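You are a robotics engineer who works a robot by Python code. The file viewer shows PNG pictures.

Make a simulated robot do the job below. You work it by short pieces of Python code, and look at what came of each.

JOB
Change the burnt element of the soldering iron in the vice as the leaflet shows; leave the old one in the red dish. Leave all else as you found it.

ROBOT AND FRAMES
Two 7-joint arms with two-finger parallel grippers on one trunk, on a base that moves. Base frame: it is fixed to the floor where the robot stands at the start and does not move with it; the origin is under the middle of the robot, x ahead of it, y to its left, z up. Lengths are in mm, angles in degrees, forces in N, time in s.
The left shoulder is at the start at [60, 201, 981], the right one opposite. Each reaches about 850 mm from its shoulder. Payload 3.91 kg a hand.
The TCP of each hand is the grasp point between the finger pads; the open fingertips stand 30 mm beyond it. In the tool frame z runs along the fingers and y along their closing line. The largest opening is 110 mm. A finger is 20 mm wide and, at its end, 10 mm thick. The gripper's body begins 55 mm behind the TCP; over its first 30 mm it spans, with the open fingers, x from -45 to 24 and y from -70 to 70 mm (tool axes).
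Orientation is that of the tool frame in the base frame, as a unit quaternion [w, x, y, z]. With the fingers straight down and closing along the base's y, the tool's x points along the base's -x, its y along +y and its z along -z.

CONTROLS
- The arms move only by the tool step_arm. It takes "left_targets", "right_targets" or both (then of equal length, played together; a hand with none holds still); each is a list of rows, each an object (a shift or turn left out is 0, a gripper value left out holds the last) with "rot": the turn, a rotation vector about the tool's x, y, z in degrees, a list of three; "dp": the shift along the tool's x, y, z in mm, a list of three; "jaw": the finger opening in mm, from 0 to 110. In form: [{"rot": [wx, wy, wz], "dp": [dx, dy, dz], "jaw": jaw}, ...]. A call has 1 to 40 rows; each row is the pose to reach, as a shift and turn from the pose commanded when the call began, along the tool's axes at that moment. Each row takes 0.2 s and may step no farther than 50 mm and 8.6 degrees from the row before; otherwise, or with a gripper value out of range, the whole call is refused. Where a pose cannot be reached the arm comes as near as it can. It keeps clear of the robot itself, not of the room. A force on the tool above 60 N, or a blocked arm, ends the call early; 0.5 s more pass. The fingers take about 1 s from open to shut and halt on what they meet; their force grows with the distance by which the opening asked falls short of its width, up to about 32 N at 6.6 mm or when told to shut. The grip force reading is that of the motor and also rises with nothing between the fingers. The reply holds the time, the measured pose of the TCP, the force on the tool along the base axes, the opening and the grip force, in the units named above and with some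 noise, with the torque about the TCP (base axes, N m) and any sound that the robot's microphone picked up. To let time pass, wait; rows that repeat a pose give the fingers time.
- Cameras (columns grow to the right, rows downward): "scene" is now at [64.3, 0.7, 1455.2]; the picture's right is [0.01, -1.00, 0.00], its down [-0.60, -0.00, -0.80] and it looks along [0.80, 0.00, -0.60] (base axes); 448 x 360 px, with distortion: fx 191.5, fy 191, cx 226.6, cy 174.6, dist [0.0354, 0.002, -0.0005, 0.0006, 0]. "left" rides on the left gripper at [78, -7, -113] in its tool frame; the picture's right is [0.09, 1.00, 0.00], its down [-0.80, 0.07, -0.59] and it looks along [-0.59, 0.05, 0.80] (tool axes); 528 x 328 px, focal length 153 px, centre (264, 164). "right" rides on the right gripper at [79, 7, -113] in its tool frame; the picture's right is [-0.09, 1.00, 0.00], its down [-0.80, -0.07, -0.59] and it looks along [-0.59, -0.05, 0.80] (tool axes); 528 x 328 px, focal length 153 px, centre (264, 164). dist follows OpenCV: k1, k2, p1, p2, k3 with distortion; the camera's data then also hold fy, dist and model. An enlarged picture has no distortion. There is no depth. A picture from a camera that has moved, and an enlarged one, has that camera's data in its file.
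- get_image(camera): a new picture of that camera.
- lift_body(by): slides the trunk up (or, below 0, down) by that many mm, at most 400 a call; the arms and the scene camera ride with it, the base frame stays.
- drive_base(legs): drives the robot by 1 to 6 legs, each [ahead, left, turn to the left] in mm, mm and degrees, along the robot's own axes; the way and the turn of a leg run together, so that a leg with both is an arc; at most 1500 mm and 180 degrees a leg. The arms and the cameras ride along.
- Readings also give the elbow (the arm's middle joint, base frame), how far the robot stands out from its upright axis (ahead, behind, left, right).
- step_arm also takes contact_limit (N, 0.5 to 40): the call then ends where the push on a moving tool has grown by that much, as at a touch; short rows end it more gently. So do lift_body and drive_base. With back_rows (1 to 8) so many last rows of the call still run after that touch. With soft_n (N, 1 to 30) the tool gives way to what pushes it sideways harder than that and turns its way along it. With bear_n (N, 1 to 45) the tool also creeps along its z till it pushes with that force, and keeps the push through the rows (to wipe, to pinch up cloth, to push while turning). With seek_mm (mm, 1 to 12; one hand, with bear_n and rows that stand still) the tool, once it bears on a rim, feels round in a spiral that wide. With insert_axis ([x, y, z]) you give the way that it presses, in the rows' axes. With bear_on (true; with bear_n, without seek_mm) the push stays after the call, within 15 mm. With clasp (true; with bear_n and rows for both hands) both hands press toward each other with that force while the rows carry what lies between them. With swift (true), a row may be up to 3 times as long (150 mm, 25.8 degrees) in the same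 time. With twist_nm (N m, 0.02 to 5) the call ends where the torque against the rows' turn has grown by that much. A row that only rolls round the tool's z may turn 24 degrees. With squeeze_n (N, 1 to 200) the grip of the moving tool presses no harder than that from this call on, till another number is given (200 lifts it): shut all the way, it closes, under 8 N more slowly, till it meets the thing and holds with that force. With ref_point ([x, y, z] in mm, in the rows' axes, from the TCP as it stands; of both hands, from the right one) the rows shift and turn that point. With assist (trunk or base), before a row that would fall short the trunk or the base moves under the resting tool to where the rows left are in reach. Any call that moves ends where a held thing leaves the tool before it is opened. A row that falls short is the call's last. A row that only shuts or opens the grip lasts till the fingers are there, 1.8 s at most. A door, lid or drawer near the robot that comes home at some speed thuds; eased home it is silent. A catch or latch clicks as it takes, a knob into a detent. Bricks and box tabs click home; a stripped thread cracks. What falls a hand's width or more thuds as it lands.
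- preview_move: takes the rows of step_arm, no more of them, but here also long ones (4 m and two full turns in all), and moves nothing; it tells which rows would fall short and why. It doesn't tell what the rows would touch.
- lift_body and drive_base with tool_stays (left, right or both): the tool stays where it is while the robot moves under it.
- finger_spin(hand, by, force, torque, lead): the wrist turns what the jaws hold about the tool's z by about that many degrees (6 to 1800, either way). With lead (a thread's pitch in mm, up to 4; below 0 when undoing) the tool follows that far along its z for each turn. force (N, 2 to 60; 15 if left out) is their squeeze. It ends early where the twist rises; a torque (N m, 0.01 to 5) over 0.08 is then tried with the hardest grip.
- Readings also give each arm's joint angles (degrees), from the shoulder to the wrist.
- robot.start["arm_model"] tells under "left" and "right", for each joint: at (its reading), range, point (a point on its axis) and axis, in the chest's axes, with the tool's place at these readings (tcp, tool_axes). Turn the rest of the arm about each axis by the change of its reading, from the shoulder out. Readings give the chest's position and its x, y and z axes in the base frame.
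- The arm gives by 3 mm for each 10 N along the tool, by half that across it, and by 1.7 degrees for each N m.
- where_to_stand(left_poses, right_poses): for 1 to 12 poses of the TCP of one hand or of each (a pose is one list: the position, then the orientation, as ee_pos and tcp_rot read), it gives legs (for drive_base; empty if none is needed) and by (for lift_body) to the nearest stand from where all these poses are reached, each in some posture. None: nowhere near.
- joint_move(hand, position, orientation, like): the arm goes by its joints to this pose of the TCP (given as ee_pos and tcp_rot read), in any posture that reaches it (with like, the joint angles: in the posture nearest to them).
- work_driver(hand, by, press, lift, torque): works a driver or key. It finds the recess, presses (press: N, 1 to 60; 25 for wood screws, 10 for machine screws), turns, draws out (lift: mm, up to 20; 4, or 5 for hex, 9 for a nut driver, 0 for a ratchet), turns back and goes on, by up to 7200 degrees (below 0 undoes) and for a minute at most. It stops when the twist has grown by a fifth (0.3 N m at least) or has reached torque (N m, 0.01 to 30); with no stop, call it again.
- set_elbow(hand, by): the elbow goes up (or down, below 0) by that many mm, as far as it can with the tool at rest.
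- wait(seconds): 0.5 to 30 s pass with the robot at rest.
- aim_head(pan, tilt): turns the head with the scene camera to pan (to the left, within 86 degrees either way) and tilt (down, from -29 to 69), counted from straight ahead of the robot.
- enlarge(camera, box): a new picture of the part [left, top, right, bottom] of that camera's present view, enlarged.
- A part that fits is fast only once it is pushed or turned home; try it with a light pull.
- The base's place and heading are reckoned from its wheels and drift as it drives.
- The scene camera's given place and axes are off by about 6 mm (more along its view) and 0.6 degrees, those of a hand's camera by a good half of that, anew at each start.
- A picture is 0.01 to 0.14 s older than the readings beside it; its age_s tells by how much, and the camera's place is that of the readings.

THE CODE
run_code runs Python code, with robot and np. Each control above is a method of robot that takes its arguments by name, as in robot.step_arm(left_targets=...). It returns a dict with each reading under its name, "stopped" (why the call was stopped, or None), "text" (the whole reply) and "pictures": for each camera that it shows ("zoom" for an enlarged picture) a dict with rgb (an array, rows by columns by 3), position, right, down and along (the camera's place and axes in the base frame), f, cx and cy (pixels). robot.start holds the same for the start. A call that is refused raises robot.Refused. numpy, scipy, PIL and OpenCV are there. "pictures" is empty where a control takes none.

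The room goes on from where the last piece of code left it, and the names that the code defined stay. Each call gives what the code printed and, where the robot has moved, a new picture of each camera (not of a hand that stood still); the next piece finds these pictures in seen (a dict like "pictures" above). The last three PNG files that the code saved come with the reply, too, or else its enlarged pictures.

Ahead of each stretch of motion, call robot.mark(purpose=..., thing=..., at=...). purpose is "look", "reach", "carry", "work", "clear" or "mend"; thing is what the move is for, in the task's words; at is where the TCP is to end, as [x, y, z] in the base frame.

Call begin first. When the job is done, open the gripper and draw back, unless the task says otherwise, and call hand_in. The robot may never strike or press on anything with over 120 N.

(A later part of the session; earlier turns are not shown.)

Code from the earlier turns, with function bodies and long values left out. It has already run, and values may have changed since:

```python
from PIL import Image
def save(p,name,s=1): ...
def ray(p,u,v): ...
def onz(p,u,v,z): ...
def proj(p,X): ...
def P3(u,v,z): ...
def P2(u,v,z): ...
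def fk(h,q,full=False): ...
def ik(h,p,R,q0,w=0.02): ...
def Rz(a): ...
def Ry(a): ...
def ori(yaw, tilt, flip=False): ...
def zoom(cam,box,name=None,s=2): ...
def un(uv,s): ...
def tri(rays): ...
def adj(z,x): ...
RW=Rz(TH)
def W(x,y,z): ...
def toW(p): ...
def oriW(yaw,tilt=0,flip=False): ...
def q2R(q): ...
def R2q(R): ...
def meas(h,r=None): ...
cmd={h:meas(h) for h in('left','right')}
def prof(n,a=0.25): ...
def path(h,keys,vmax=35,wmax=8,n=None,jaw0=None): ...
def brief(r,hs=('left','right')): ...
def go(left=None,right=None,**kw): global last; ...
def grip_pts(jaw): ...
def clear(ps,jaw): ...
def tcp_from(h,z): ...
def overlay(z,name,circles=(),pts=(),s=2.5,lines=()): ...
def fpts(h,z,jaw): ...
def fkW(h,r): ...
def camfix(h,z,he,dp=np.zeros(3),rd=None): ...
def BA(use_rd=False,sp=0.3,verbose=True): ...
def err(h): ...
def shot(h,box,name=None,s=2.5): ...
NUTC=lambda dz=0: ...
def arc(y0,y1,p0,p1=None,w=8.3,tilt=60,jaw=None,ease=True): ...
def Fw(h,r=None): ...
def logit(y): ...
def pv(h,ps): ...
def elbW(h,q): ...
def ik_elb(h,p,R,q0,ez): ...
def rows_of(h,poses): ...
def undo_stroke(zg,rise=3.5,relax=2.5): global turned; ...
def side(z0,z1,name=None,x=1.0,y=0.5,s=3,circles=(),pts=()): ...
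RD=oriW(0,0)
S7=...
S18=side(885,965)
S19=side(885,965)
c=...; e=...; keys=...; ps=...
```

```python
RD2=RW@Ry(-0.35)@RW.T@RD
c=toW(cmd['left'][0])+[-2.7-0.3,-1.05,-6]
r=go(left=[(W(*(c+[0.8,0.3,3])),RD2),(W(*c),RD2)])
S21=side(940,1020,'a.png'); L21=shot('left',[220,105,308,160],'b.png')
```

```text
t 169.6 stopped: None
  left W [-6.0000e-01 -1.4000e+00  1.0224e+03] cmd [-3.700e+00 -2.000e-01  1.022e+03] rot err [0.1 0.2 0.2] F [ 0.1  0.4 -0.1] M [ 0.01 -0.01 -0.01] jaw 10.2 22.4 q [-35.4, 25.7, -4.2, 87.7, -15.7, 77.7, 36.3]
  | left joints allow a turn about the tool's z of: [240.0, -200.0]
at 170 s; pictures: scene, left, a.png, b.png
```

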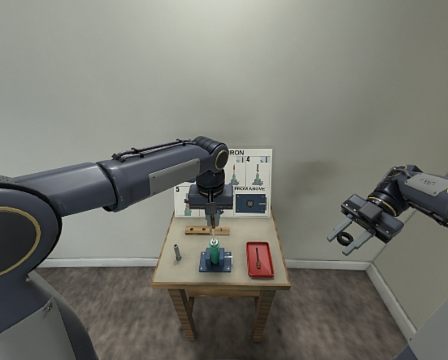

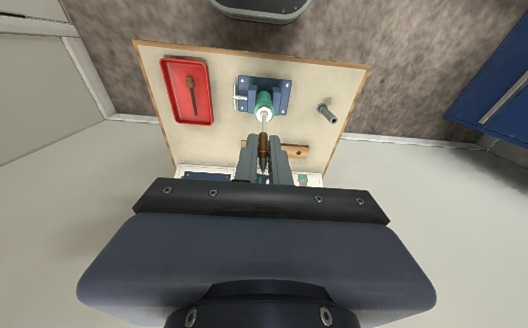

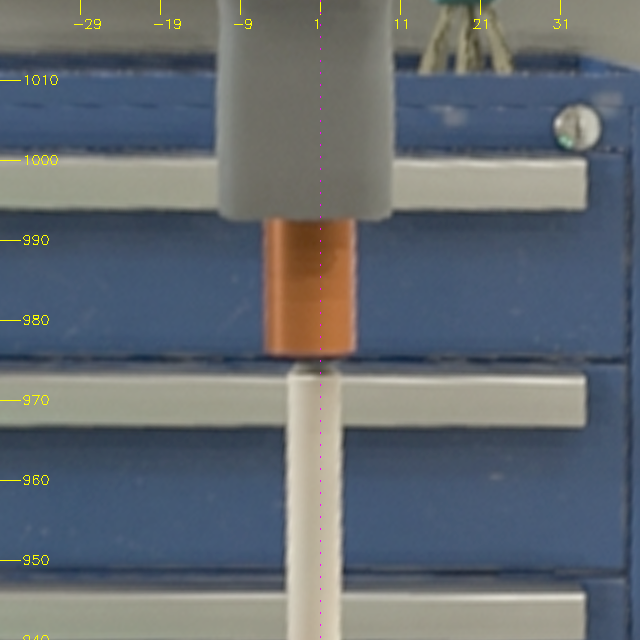

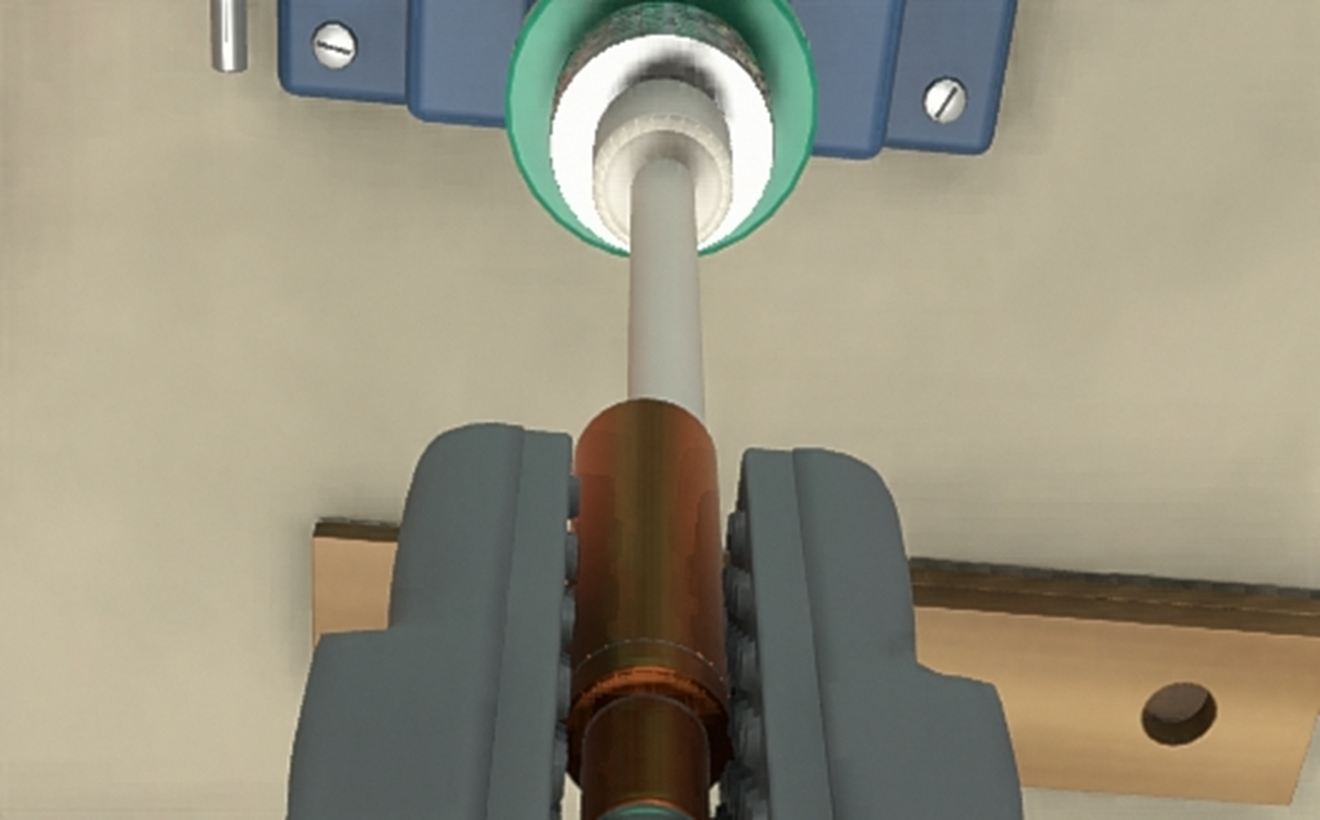

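```python
robot.mark(purpose='work',thing='tip: slide over the element',at=W(0,0.6,983).tolist())
c=toW(cmd['left'][0])+[0.4,1.3,0]
r=go(left=[(W(*(c-[0,0,d])),RD2) for d in (0.2,1.5,3.5,6,10,15,20,25,30,34,36,37.5,39,40.5,42,43.5)],contact_limit=8)
S22=side(895,1000,'a.png'); L22=shot('left',[220,105,308,160],'b.png')
```

```text
t 173.3 stopped: stopped in row 16 (left hand): the force on the tool changed by as much as was asked; the commanded pose now lies on the row's line, as far along as the tool got
  left W [-5.000e-01  7.000e-01  9.847e+02] cmd [-5.000e-01  7.000e-01  9.847e+02] rot err [0. 0. 0.] F [-0.3 -1.  -0.1] M [ 0.01 -0.02 -0.01] jaw 10.2 22.2 q [-34.1, 27.3, -4.6, 92.5, -16.2, 71.1, 36.4]
  | left joints allow a turn about the tool's z of: [240.0, -200.0] | stopped in row 16 (left hand): the force on the tool changed by as much as was asked; the commanded pose now lies on the row's line, as far along as the tool got
at 173 s; pictures: scene, left, a.png, b.png
```

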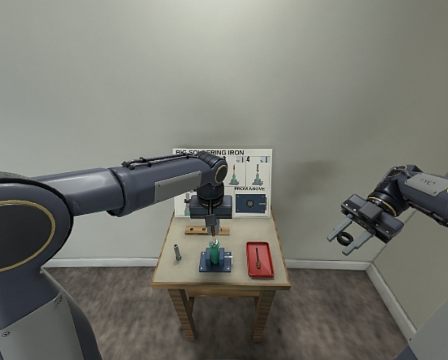

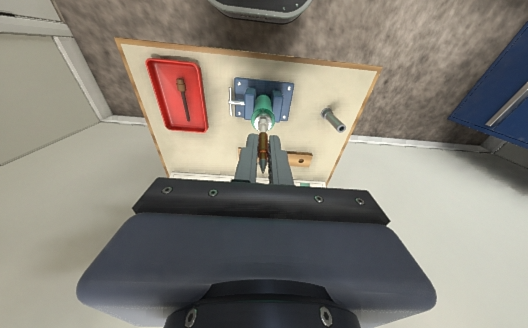

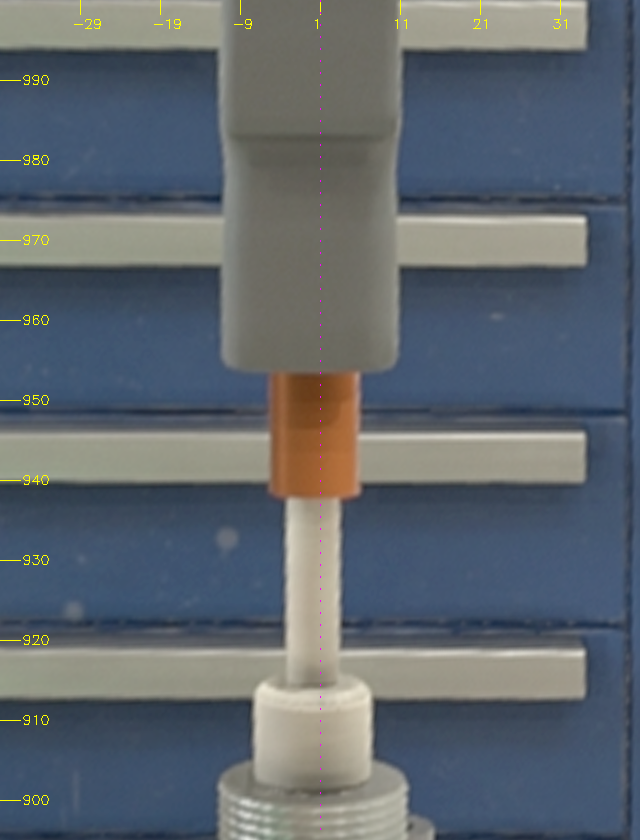

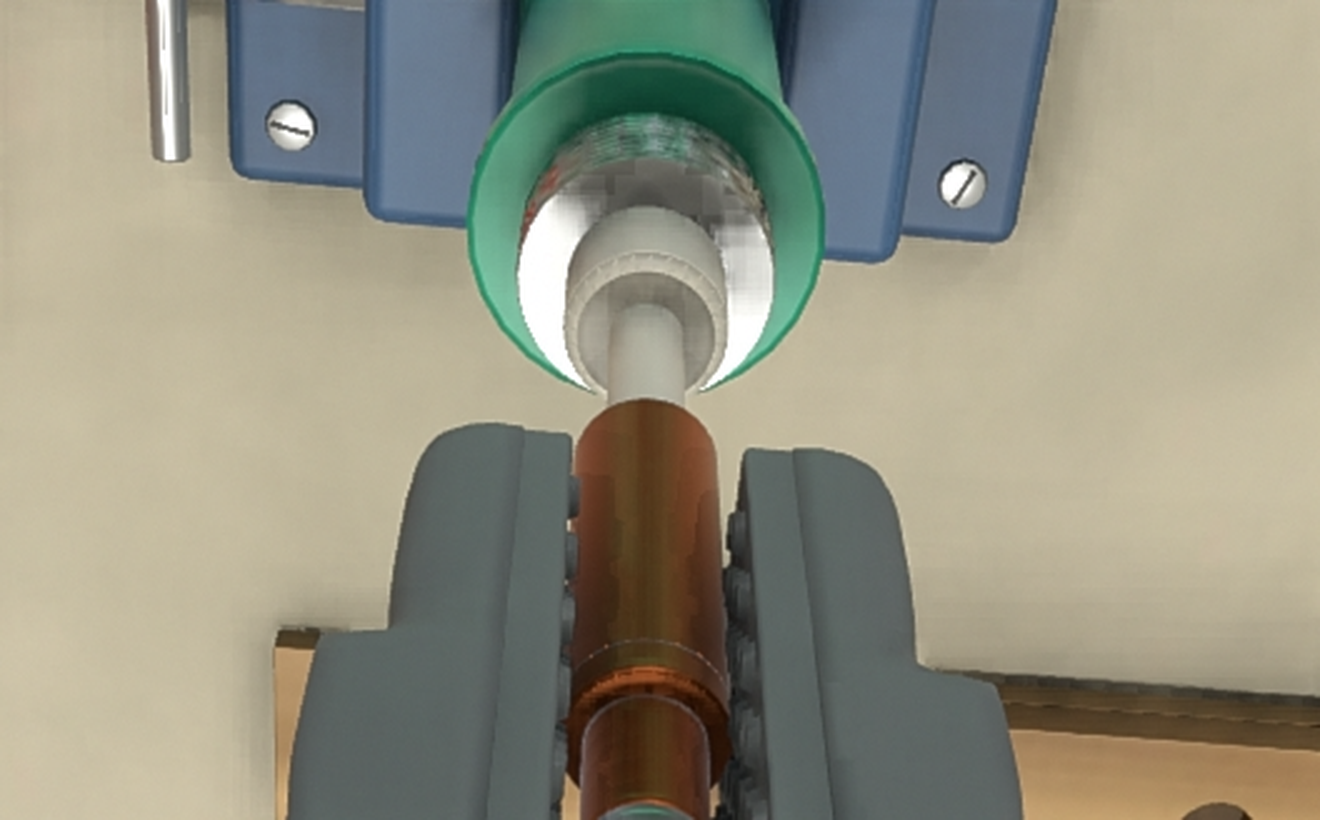

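```python
c=toW(cmd['left'][0]); Rk=cmd['left'][1]
r=go(left=[(W(*(c-[0,0,d])),Rk) for d in (1.5,3,4.2,5,5,5)])
S23=side(895,1000); Image.fromarray(np.hstack([S22['im'],S23['im']])).save('a.png'); L23=shot('left',[220,105,308,160],'b.png')
```

```text
t 174.5 stopped: None
  left W [-1.10e+00  1.00e-01  9.84e+02] cmd [-5.000e-01  7.000e-01  9.797e+02] rot err [ 0.1 -0.2 -0.1] F [-1.1  1.3 10.6] M [0.06 0.03 0.01] jaw 10.2 22.0 q [-34.2, 27.4, -4.6, 92.6, -16.3, 70.9, 36.7]
  | left joints allow a turn about the tool's z of: [240.0, -200.0] | heard: pop
at 175 s; pictures: scene, a.png, b.png
```

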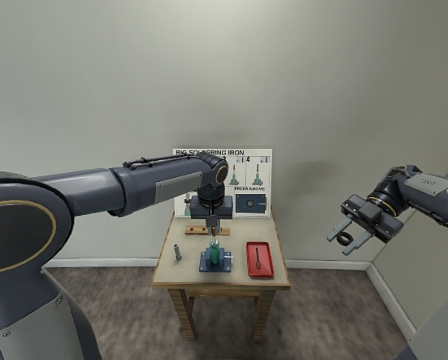

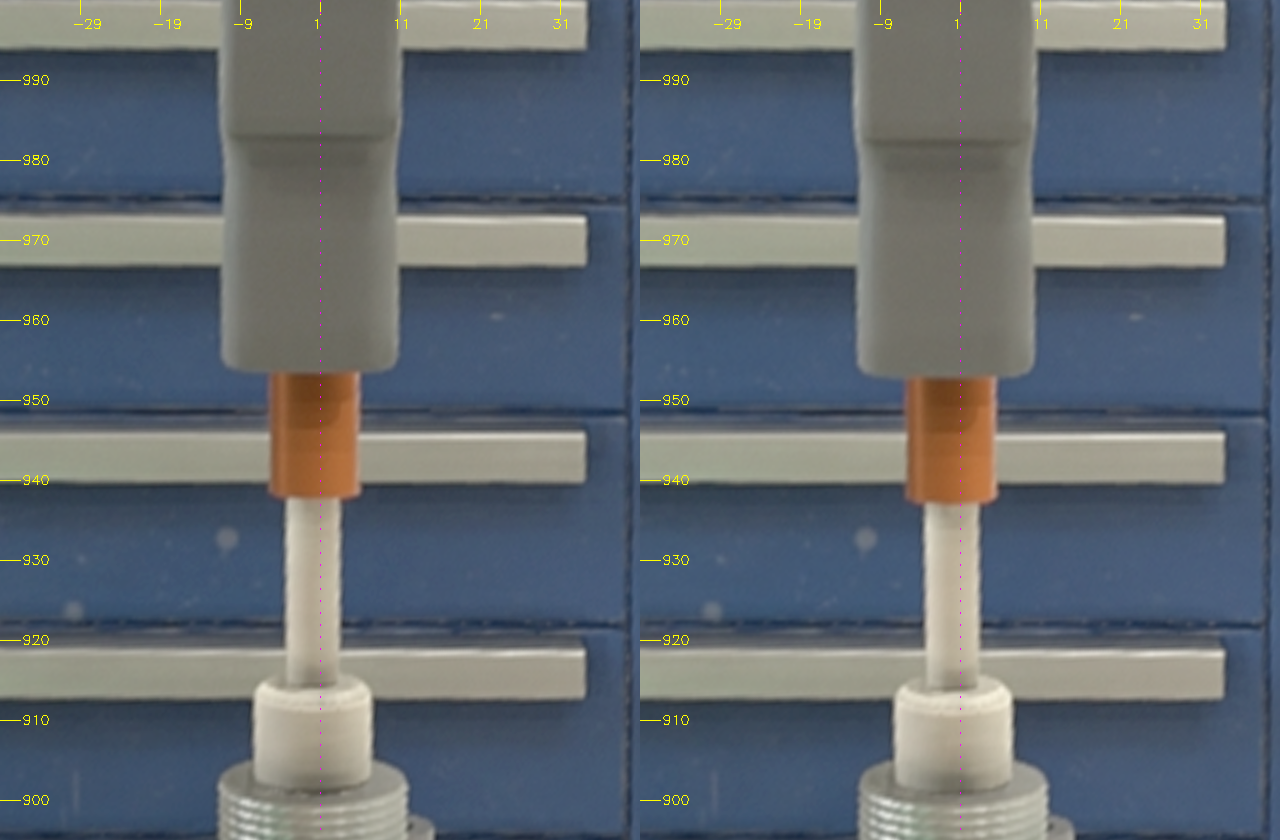

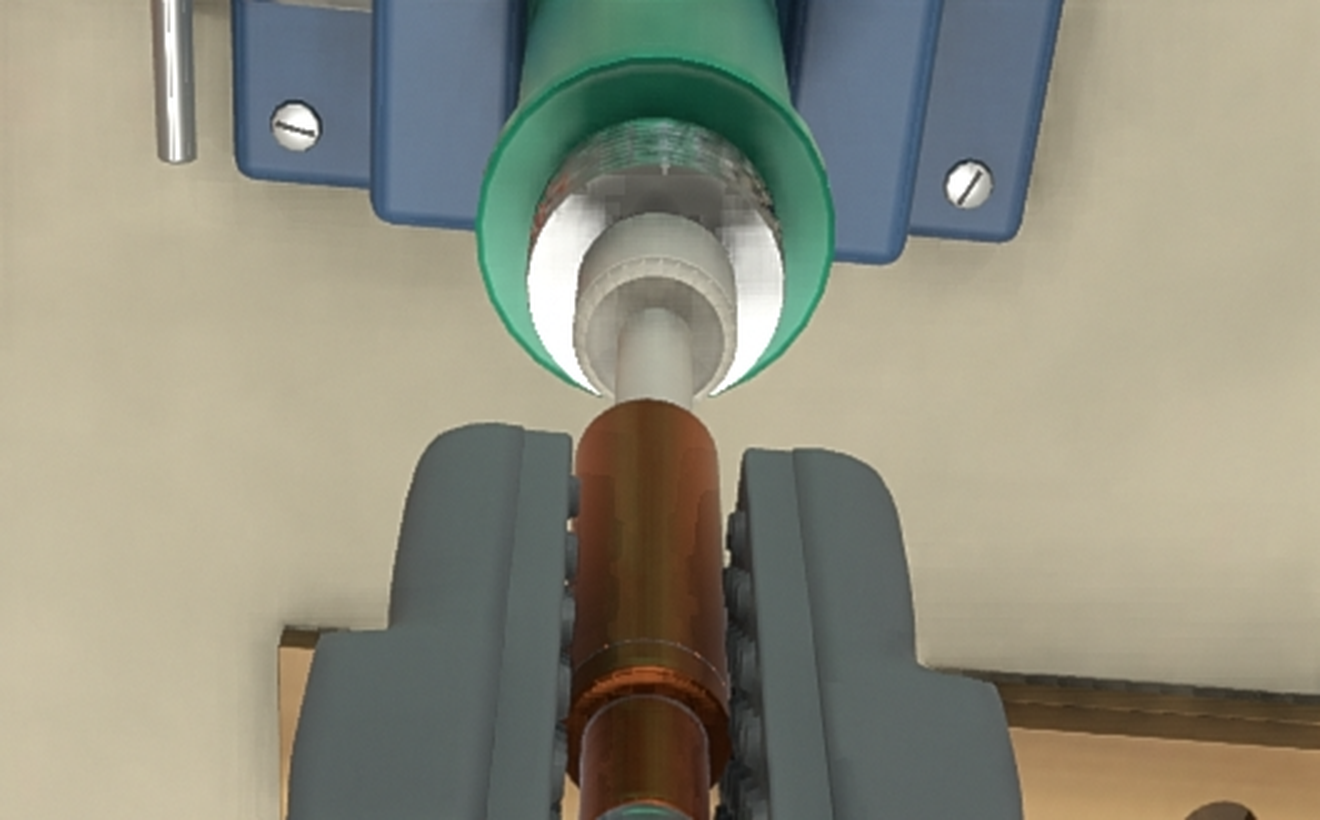

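```python
def crop(S,z1,za,zb): return S['im'][int((z1-za)*8):int((z1-zb)*8),200:440]
c=toW(cmd['left'][0])+[0,0.2,3.3]
r=go(left=[(W(*c),Rk)]*3)
S24=side(895,1000)
c=c+[0,0,1.3]
r=go(left=[(W(*c),Rk)]*3)
S25=side(895,1000)
im=np.hstack([crop(S,1000,960,895) for S in (S22,S23,S24,S25)]); Image.fromarray(im).resize((im.shape[1]*3//2,im.shape[0]*3//2),Image.LANCZOS).save('a.png'); L25=shot('left',[220,105,308,160],'b.png')
```

```text
t 175.4 stopped: None
  left W [-1.400e+00  5.000e-01  9.842e+02] cmd [-5.00e-01  9.00e-01  9.83e+02] rot err [ 0.1 -0.2 -0.1] F [-0.2  0.7  3.8] M [ 0.01 -0.02  0.02] jaw 10.2 22.2 q [-34.2, 27.1, -4.6, 92.8, -16.3, 70.8, 36.7]
  | left joints allow a turn about the tool's z of: [240.0, -200.0]
t 176.1 stopped: None
  left W [ -1.4   1.  984.5] cmd [-5.000e-01  9.000e-01  9.843e+02] rot err [ 0.   0.  -0.1] F [ 0.2 -0.4 -0.4] M [-0.01  0.01  0.02] jaw 10.2 22.0 q [-34.1, 27.1, -4.6, 92.7, -16.2, 71.0, 36.6]
  | left joints allow a turn about the tool's z of: [240.0, -200.0]
at 176 s; pictures: scene, a.png, b.png
```

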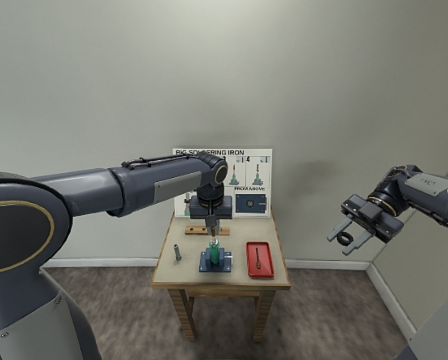

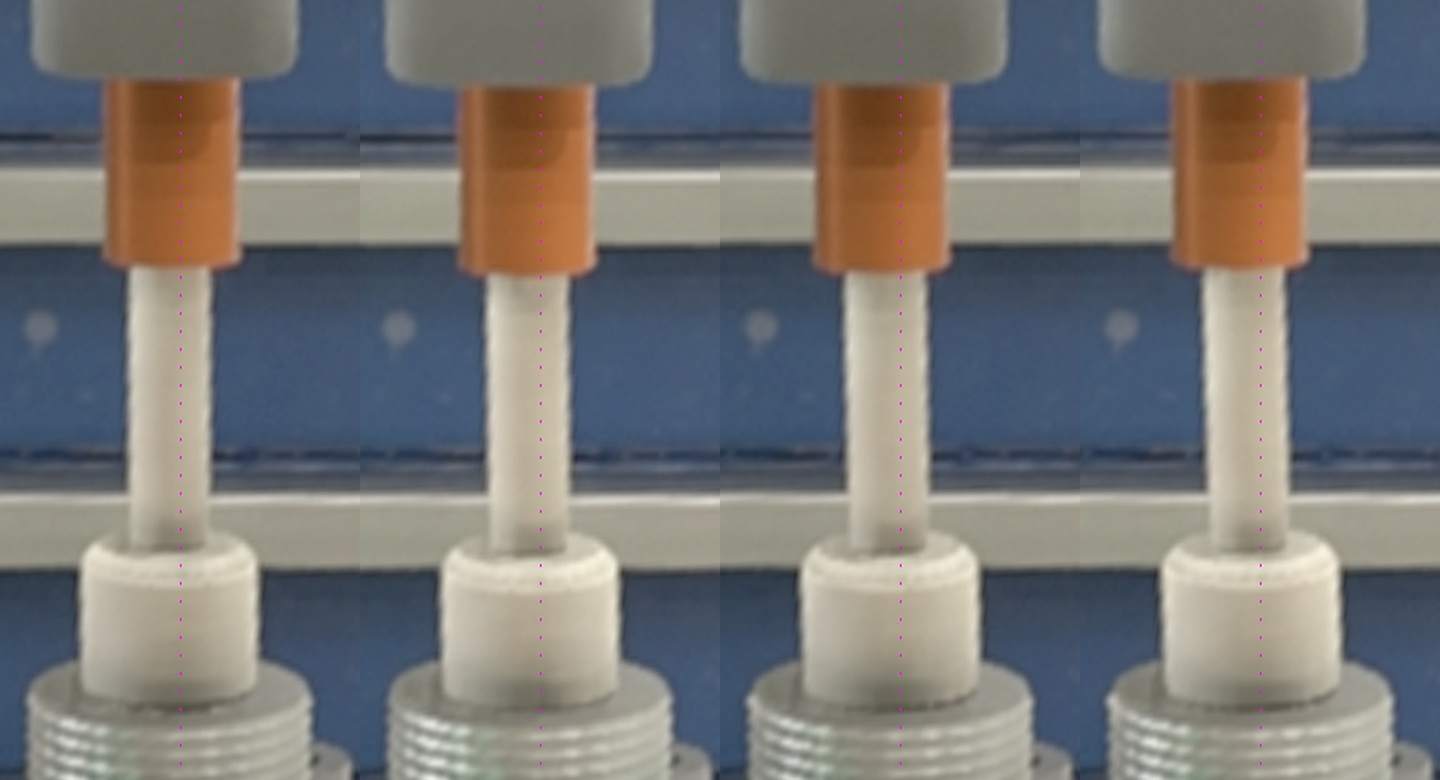

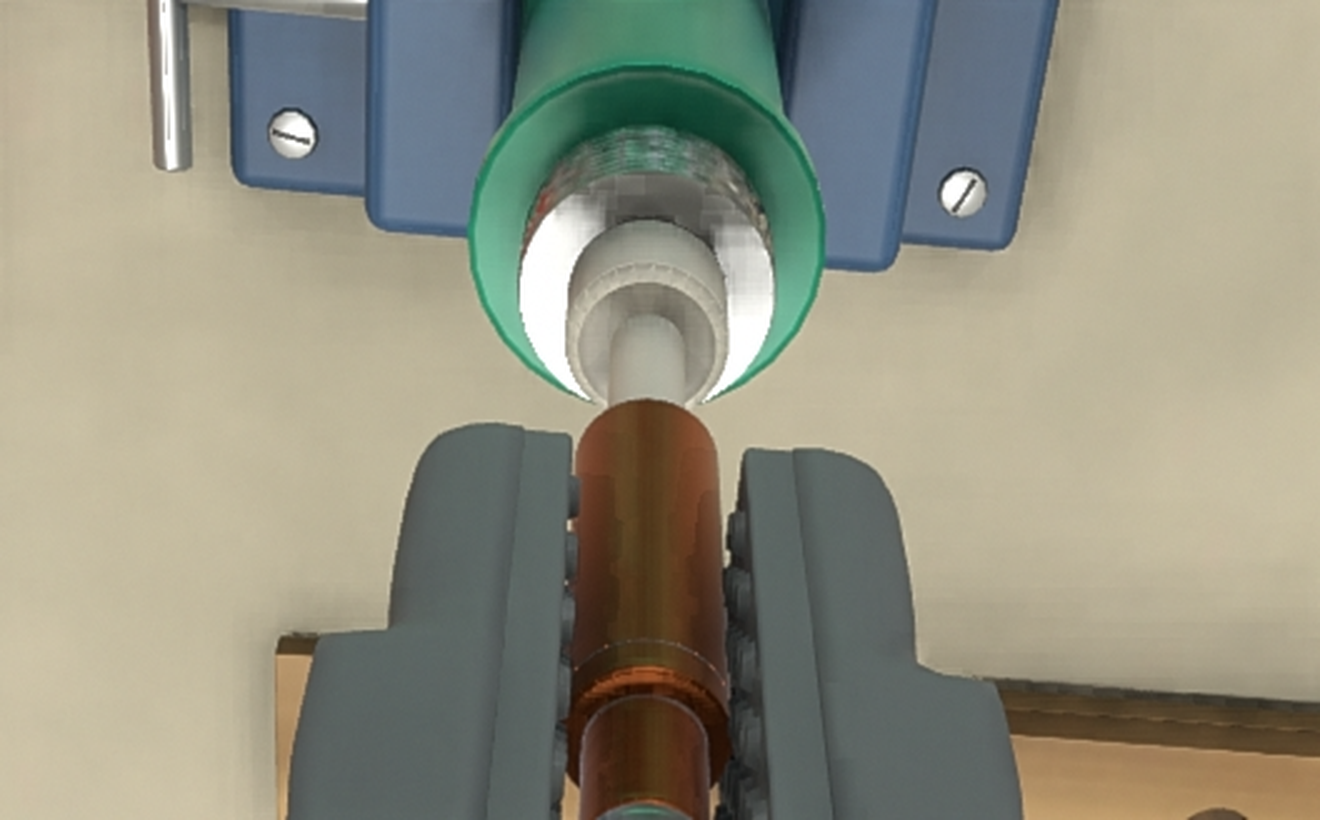

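```python
robot.mark(purpose='mend',thing='new element: came unlatched under the tip',at=W(0,0.6,988).tolist())
c=toW(cmd['left'][0])+[1.0,-0.2,0]
r=go(left=[(W(*(c+[0,0,d])),Rk) for d in (1.5,3,4,4)])
S26=side(895,1000)
im=np.hstack([crop(S,1000,960,895) for S in (S22,S25,S26)]+[crop(S7,1020,965,900)]); Image.fromarray(im).resize((im.shape[1]*3//2,im.shape[0]*3//2),Image.LANCZOS).save('a.png'); L26=shot('left',[220,105,308,160],'b.png')
```

```text
t 177.2 stopped: None
  left W [ 7.000e-01 -3.000e-01  9.873e+02] cmd [5.000e-01 7.000e-01 9.883e+02] rot err [ 0.   0.  -0.1] F [0.4 1.6 0.7] M [0.02 0.   0.02] jaw 10.2 22.1 q [-34.2, 27.3, -4.6, 91.9, -16.1, 71.7, 36.4]
  | left joints allow a turn about the tool's z of: [240.0, -200.0]
at 177 s; pictures: scene, left, a.png, b.png
```

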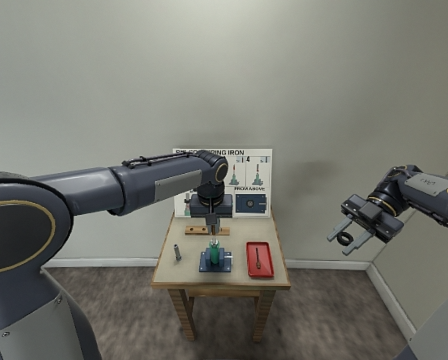

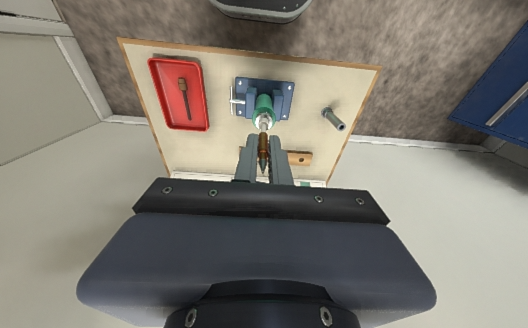

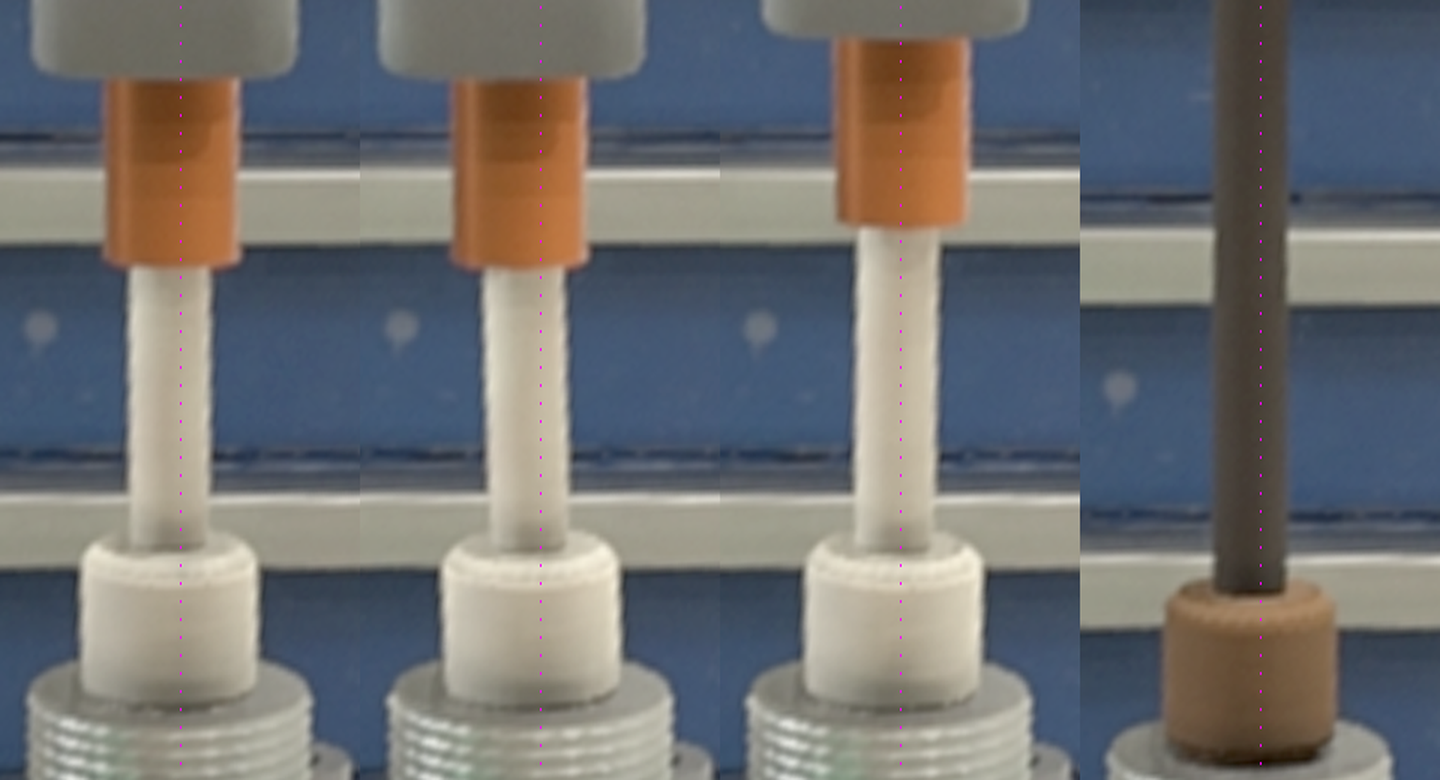

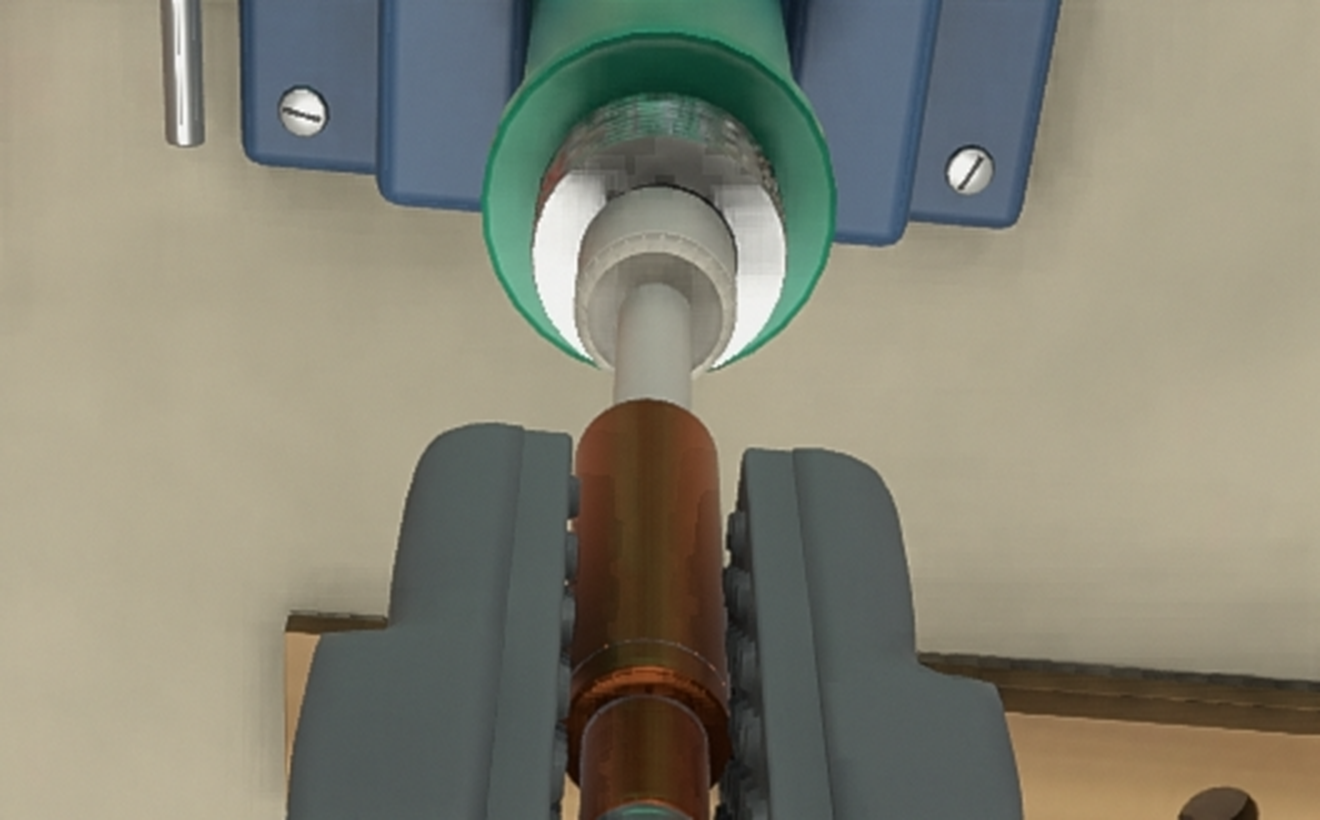

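```python
robot.mark(purpose='mend',thing='tip: back to the pin, to press the element home again',at=W(129.6,-15,833).tolist())
c=toW(cmd['left'][0])+[-0.4,0.6,0]
r=go(left=[(W(*(c+[0,0,d])),Rk) for d in (4,12,22,32,42,46)])
S27=side(895,1000)
ps=path('left',[(W(75,-8,1035),RD2),(W(127,-15,960),RD2),(W(129.6,-14.8,855.5),RD2)],vmax=40)
r=go(left=ps)
S28=side(775,850,x=132.3,y=-15); L28=shot('left',[220,105,308,160],'b.png')
Image.fromarray(np.hstack([S27['im'][:600],S28['im']])).save('a.png')
```

```text
t 178.7 stopped: None
  left W [-1.000e-01 -4.000e-01  1.036e+03] cmd [1.0000e-01 1.3000e+00 1.0343e+03] rot err [-0.1  0.1 -0.1] F [ 0.1  0.4 -0.4] M [-0.04 -0.02  0.  ] jaw 10.2 22.4 q [-35.5, 25.2, -4.0, 86.0, -15.6, 79.9, 36.0]
  | left joints allow a turn about the tool's z of: [240.0, -200.0]
t 181.2 stopped: None
  left W [128.  -12.6 856.3] cmd [129.6 -14.8 855.5] rot err [ 0.1  0.1 -0.1] F [-0.1 -0.8 -0.5] M [-0.02 -0.02  0.  ] jaw 10.2 22.3 q [-24.0, 53.9, -6.0, 71.3, -16.0, 62.6, 28.4]
  | left joints allow a turn about the tool's z of: [220.0, -180.0]
at 181 s; pictures: scene, left, b.png, a.png
```

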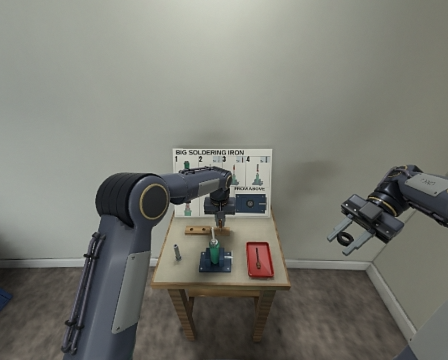

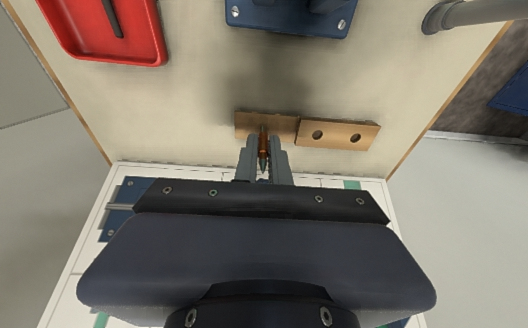

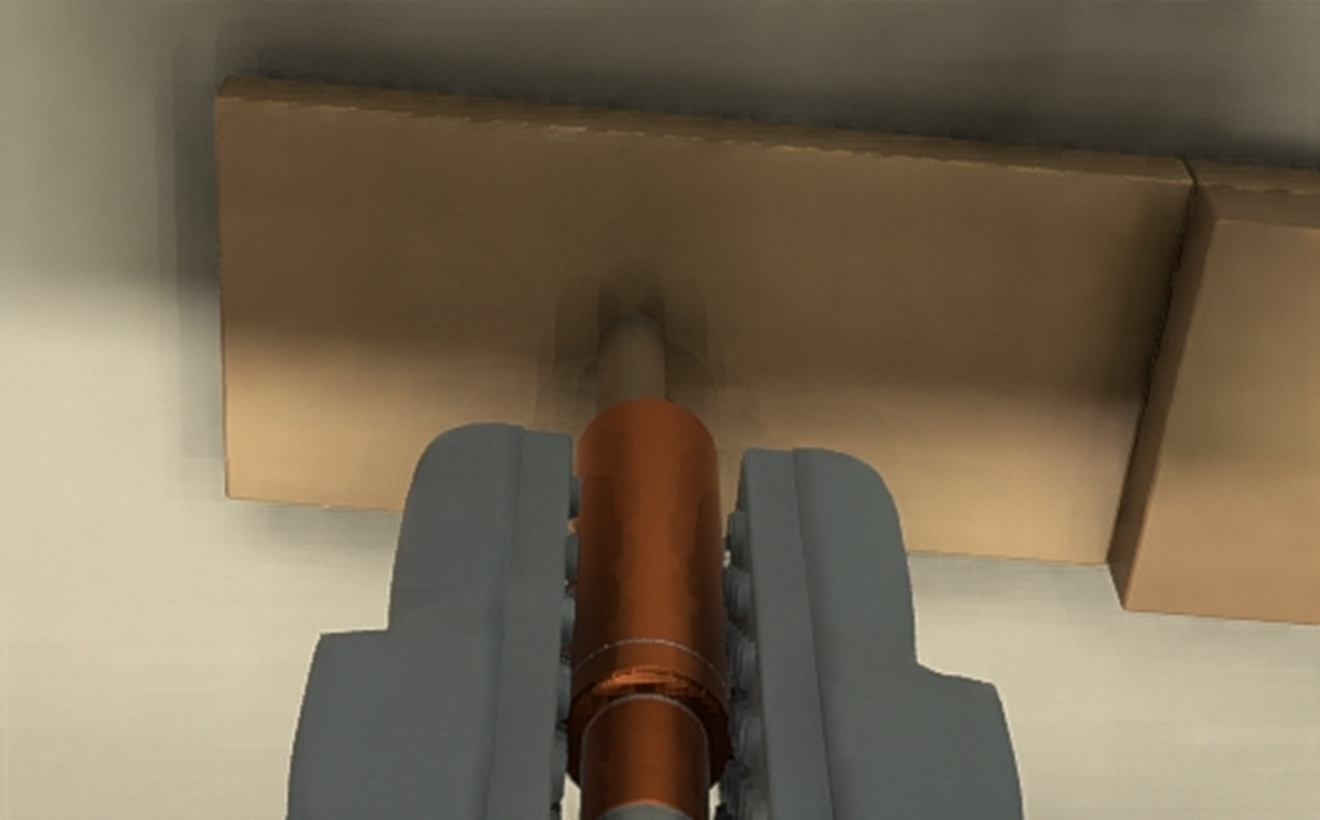

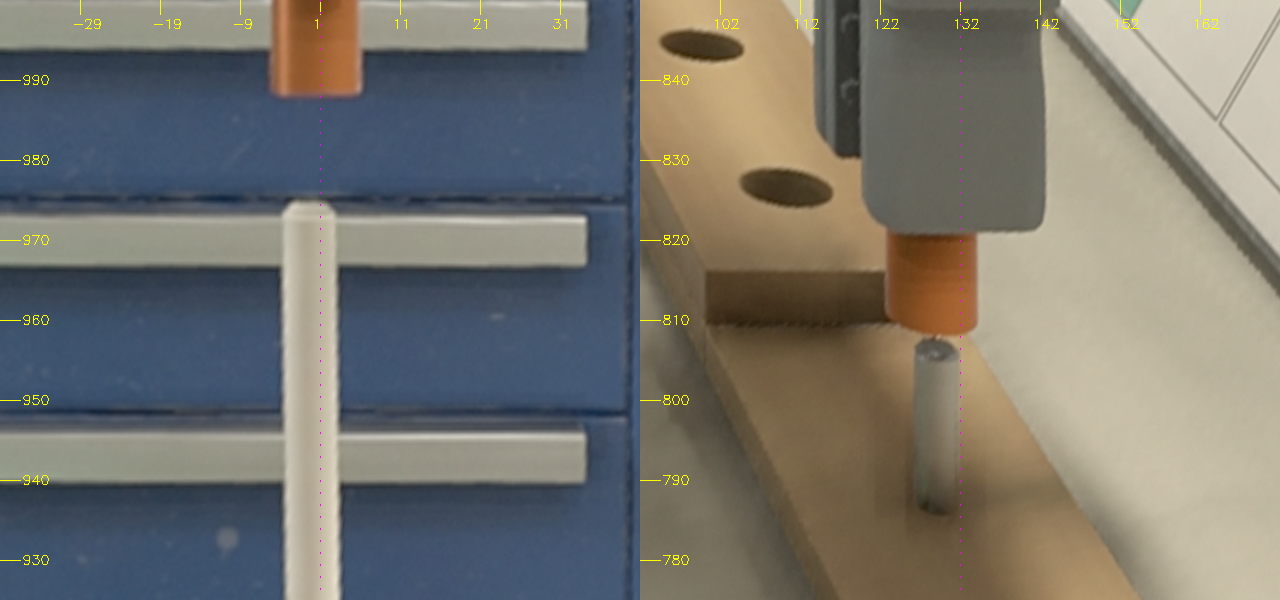

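```python
c=toW(cmd['left'][0])+[0.3,-1.0,0]
r=go(left=[(W(*(c-[0,0,d])),RD2) for d in (1.5,4,6.5,9)],contact_limit=6)
if r['stopped'] is None:
    c=toW(cmd['left'][0])
    r=go(left=[(W(*(c-[0,0,d])),RD2) for d in (3,7,11,14)],soft_n=1.5,squeeze_n=3)
S29=side(775,850,'a.png',x=132.3,y=-15); L29=shot('left',[220,105,308,160],'b.png')
```

```text
t 182.3 stopped: None
  left W [129.1 -15.1 846.9] cmd [129.9 -15.8 846.5] rot err [ 0.1  0.1 -0.1] F [ 0.1 -0.4  0.1] M [ 0.01 -0.02 -0.02] jaw 10.2 22.8 q [-23.8, 54.9, -6.0, 71.3, -16.0, 61.5, 28.6]
  | left joints allow a turn about the tool's z of: [220.0, -180.0]
t 183.6 stopped: None
  left W [130.2 -14.6 832.3] cmd [130.2 -14.6 832.3] rot err [0. 0. 0.] F [ 1.1  0.2 -0.1] M [0.04 0.01 0.  ] jaw 10.8 4.6 q [-23.5, 56.1, -6.2, 71.8, -16.2, 59.8, 28.8]
  | left joints allow a turn about the tool's z of: [220.0, -180.0]
at 184 s; pictures: scene, left, a.png, b.png
```

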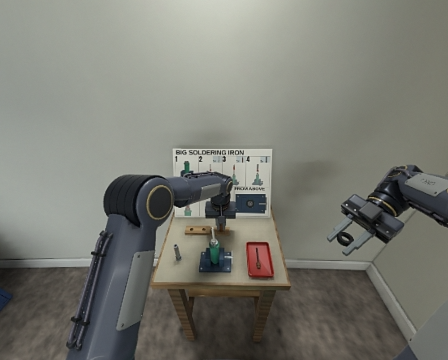

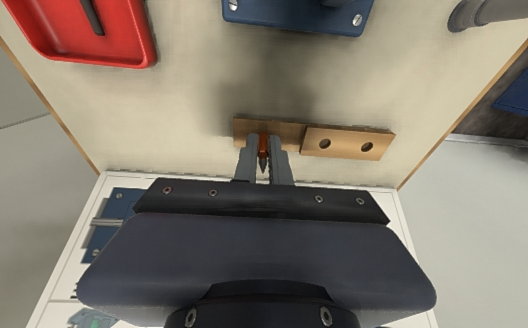

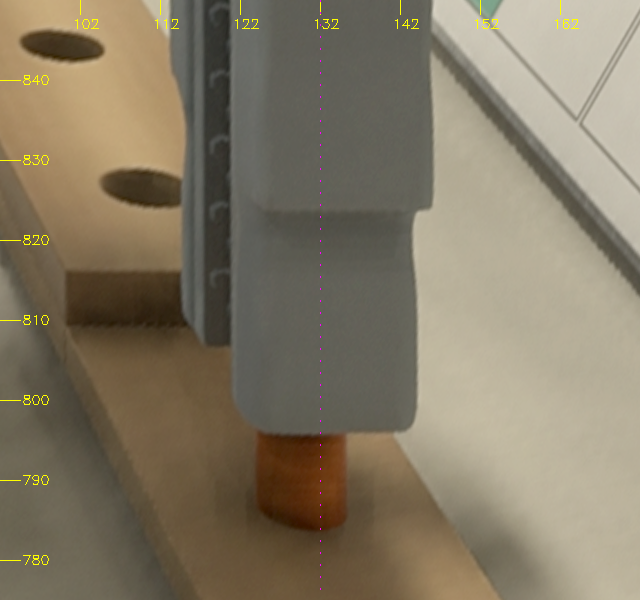

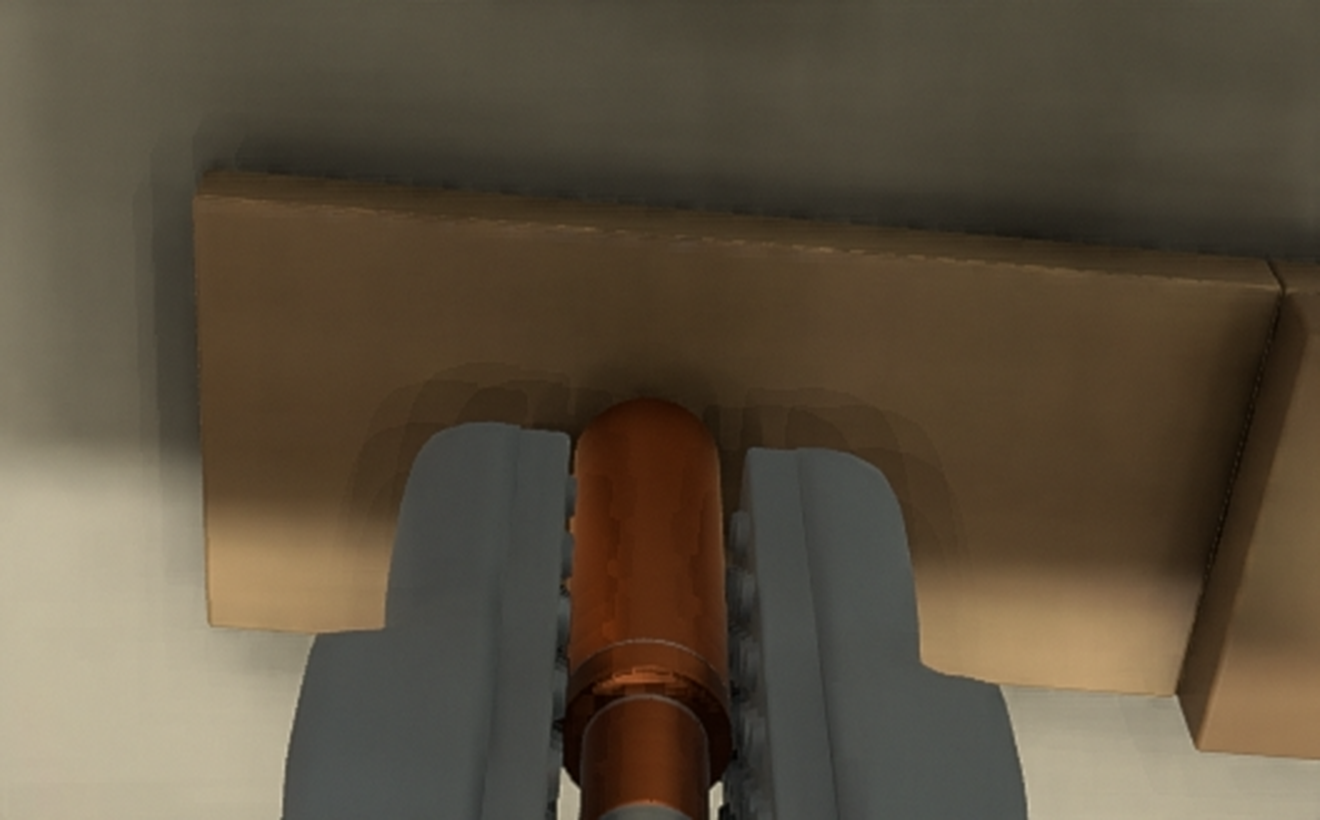

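```python
c=toW(cmd['left'][0]); Rk=cmd['left'][1]
r=go(left=[(W(*c),Rk,26),(W(*(c+[0,0,10])),RD,26),(W(*(c+[0,0,36])),RD,26),(W(*(c+[0,0,70])),RD,26)],squeeze_n=15)
robot.mark(purpose='mend',thing='new element: lift and press home again',at=W(0,0.6,954).tolist())
keys=[(W(110,-12,985),RD,26),(W(45,-3,1022),RD,26),(W(2,0.6,1008),RD,26),(W(0,0.6,955),RD,20)]
ps=path('left',keys,vmax=38); print([toW(p[0]).round().tolist() for p in ps])
r=go(left=ps)
S30=side(895,1000,'a.png'); L30=shot('left',[215,110,315,172],'b.png')
```

```text
t 186.0 stopped: None
  left W [128.9 -16.5 901.1] cmd [130.2 -14.6 902.3] rot err [-0.1 -0.1  0.2] F [0.1 0.1 0.1] M [ 0.01 -0.01 -0.01] jaw 25.4 0.0 q [-25.5, 51.1, -5.6, 68.0, -15.2, 69.1, 28.2]
  | left joints allow a turn about the tool's z of: [220.0, -180.0]
[[130.0, -15.0, 916.0], [125.0, -14.0, 945.0], [114.0, -13.0, 978.0], [93.0, -10.0, 1002.0], [57.0, -4.0, 1020.0], [18.0, -1.0, 1017.0], [1.0, 1.0, 998.0], [0.0, 1.0, 970.0], [-0.0, 1.0, 955.0]]
t 188.5 stopped: None
  left W [-3.200e+00 -2.000e-01  9.547e+02] cmd [-0.00e+00  6.00e-01  9.55e+02] rot err [-0.  -0.1  0.2] F [-0.5 -0.5 -0.5] M [-0.02 -0.01 -0.04] jaw 19.8 0.0 q [-33.7, 28.9, -5.4, 96.1, -16.4, 65.7, 36.9]
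  | left joints allow a turn about the tool's z of: [240.0, -200.0]
at 189 s; pictures: scene, left, a.png, b.png
```

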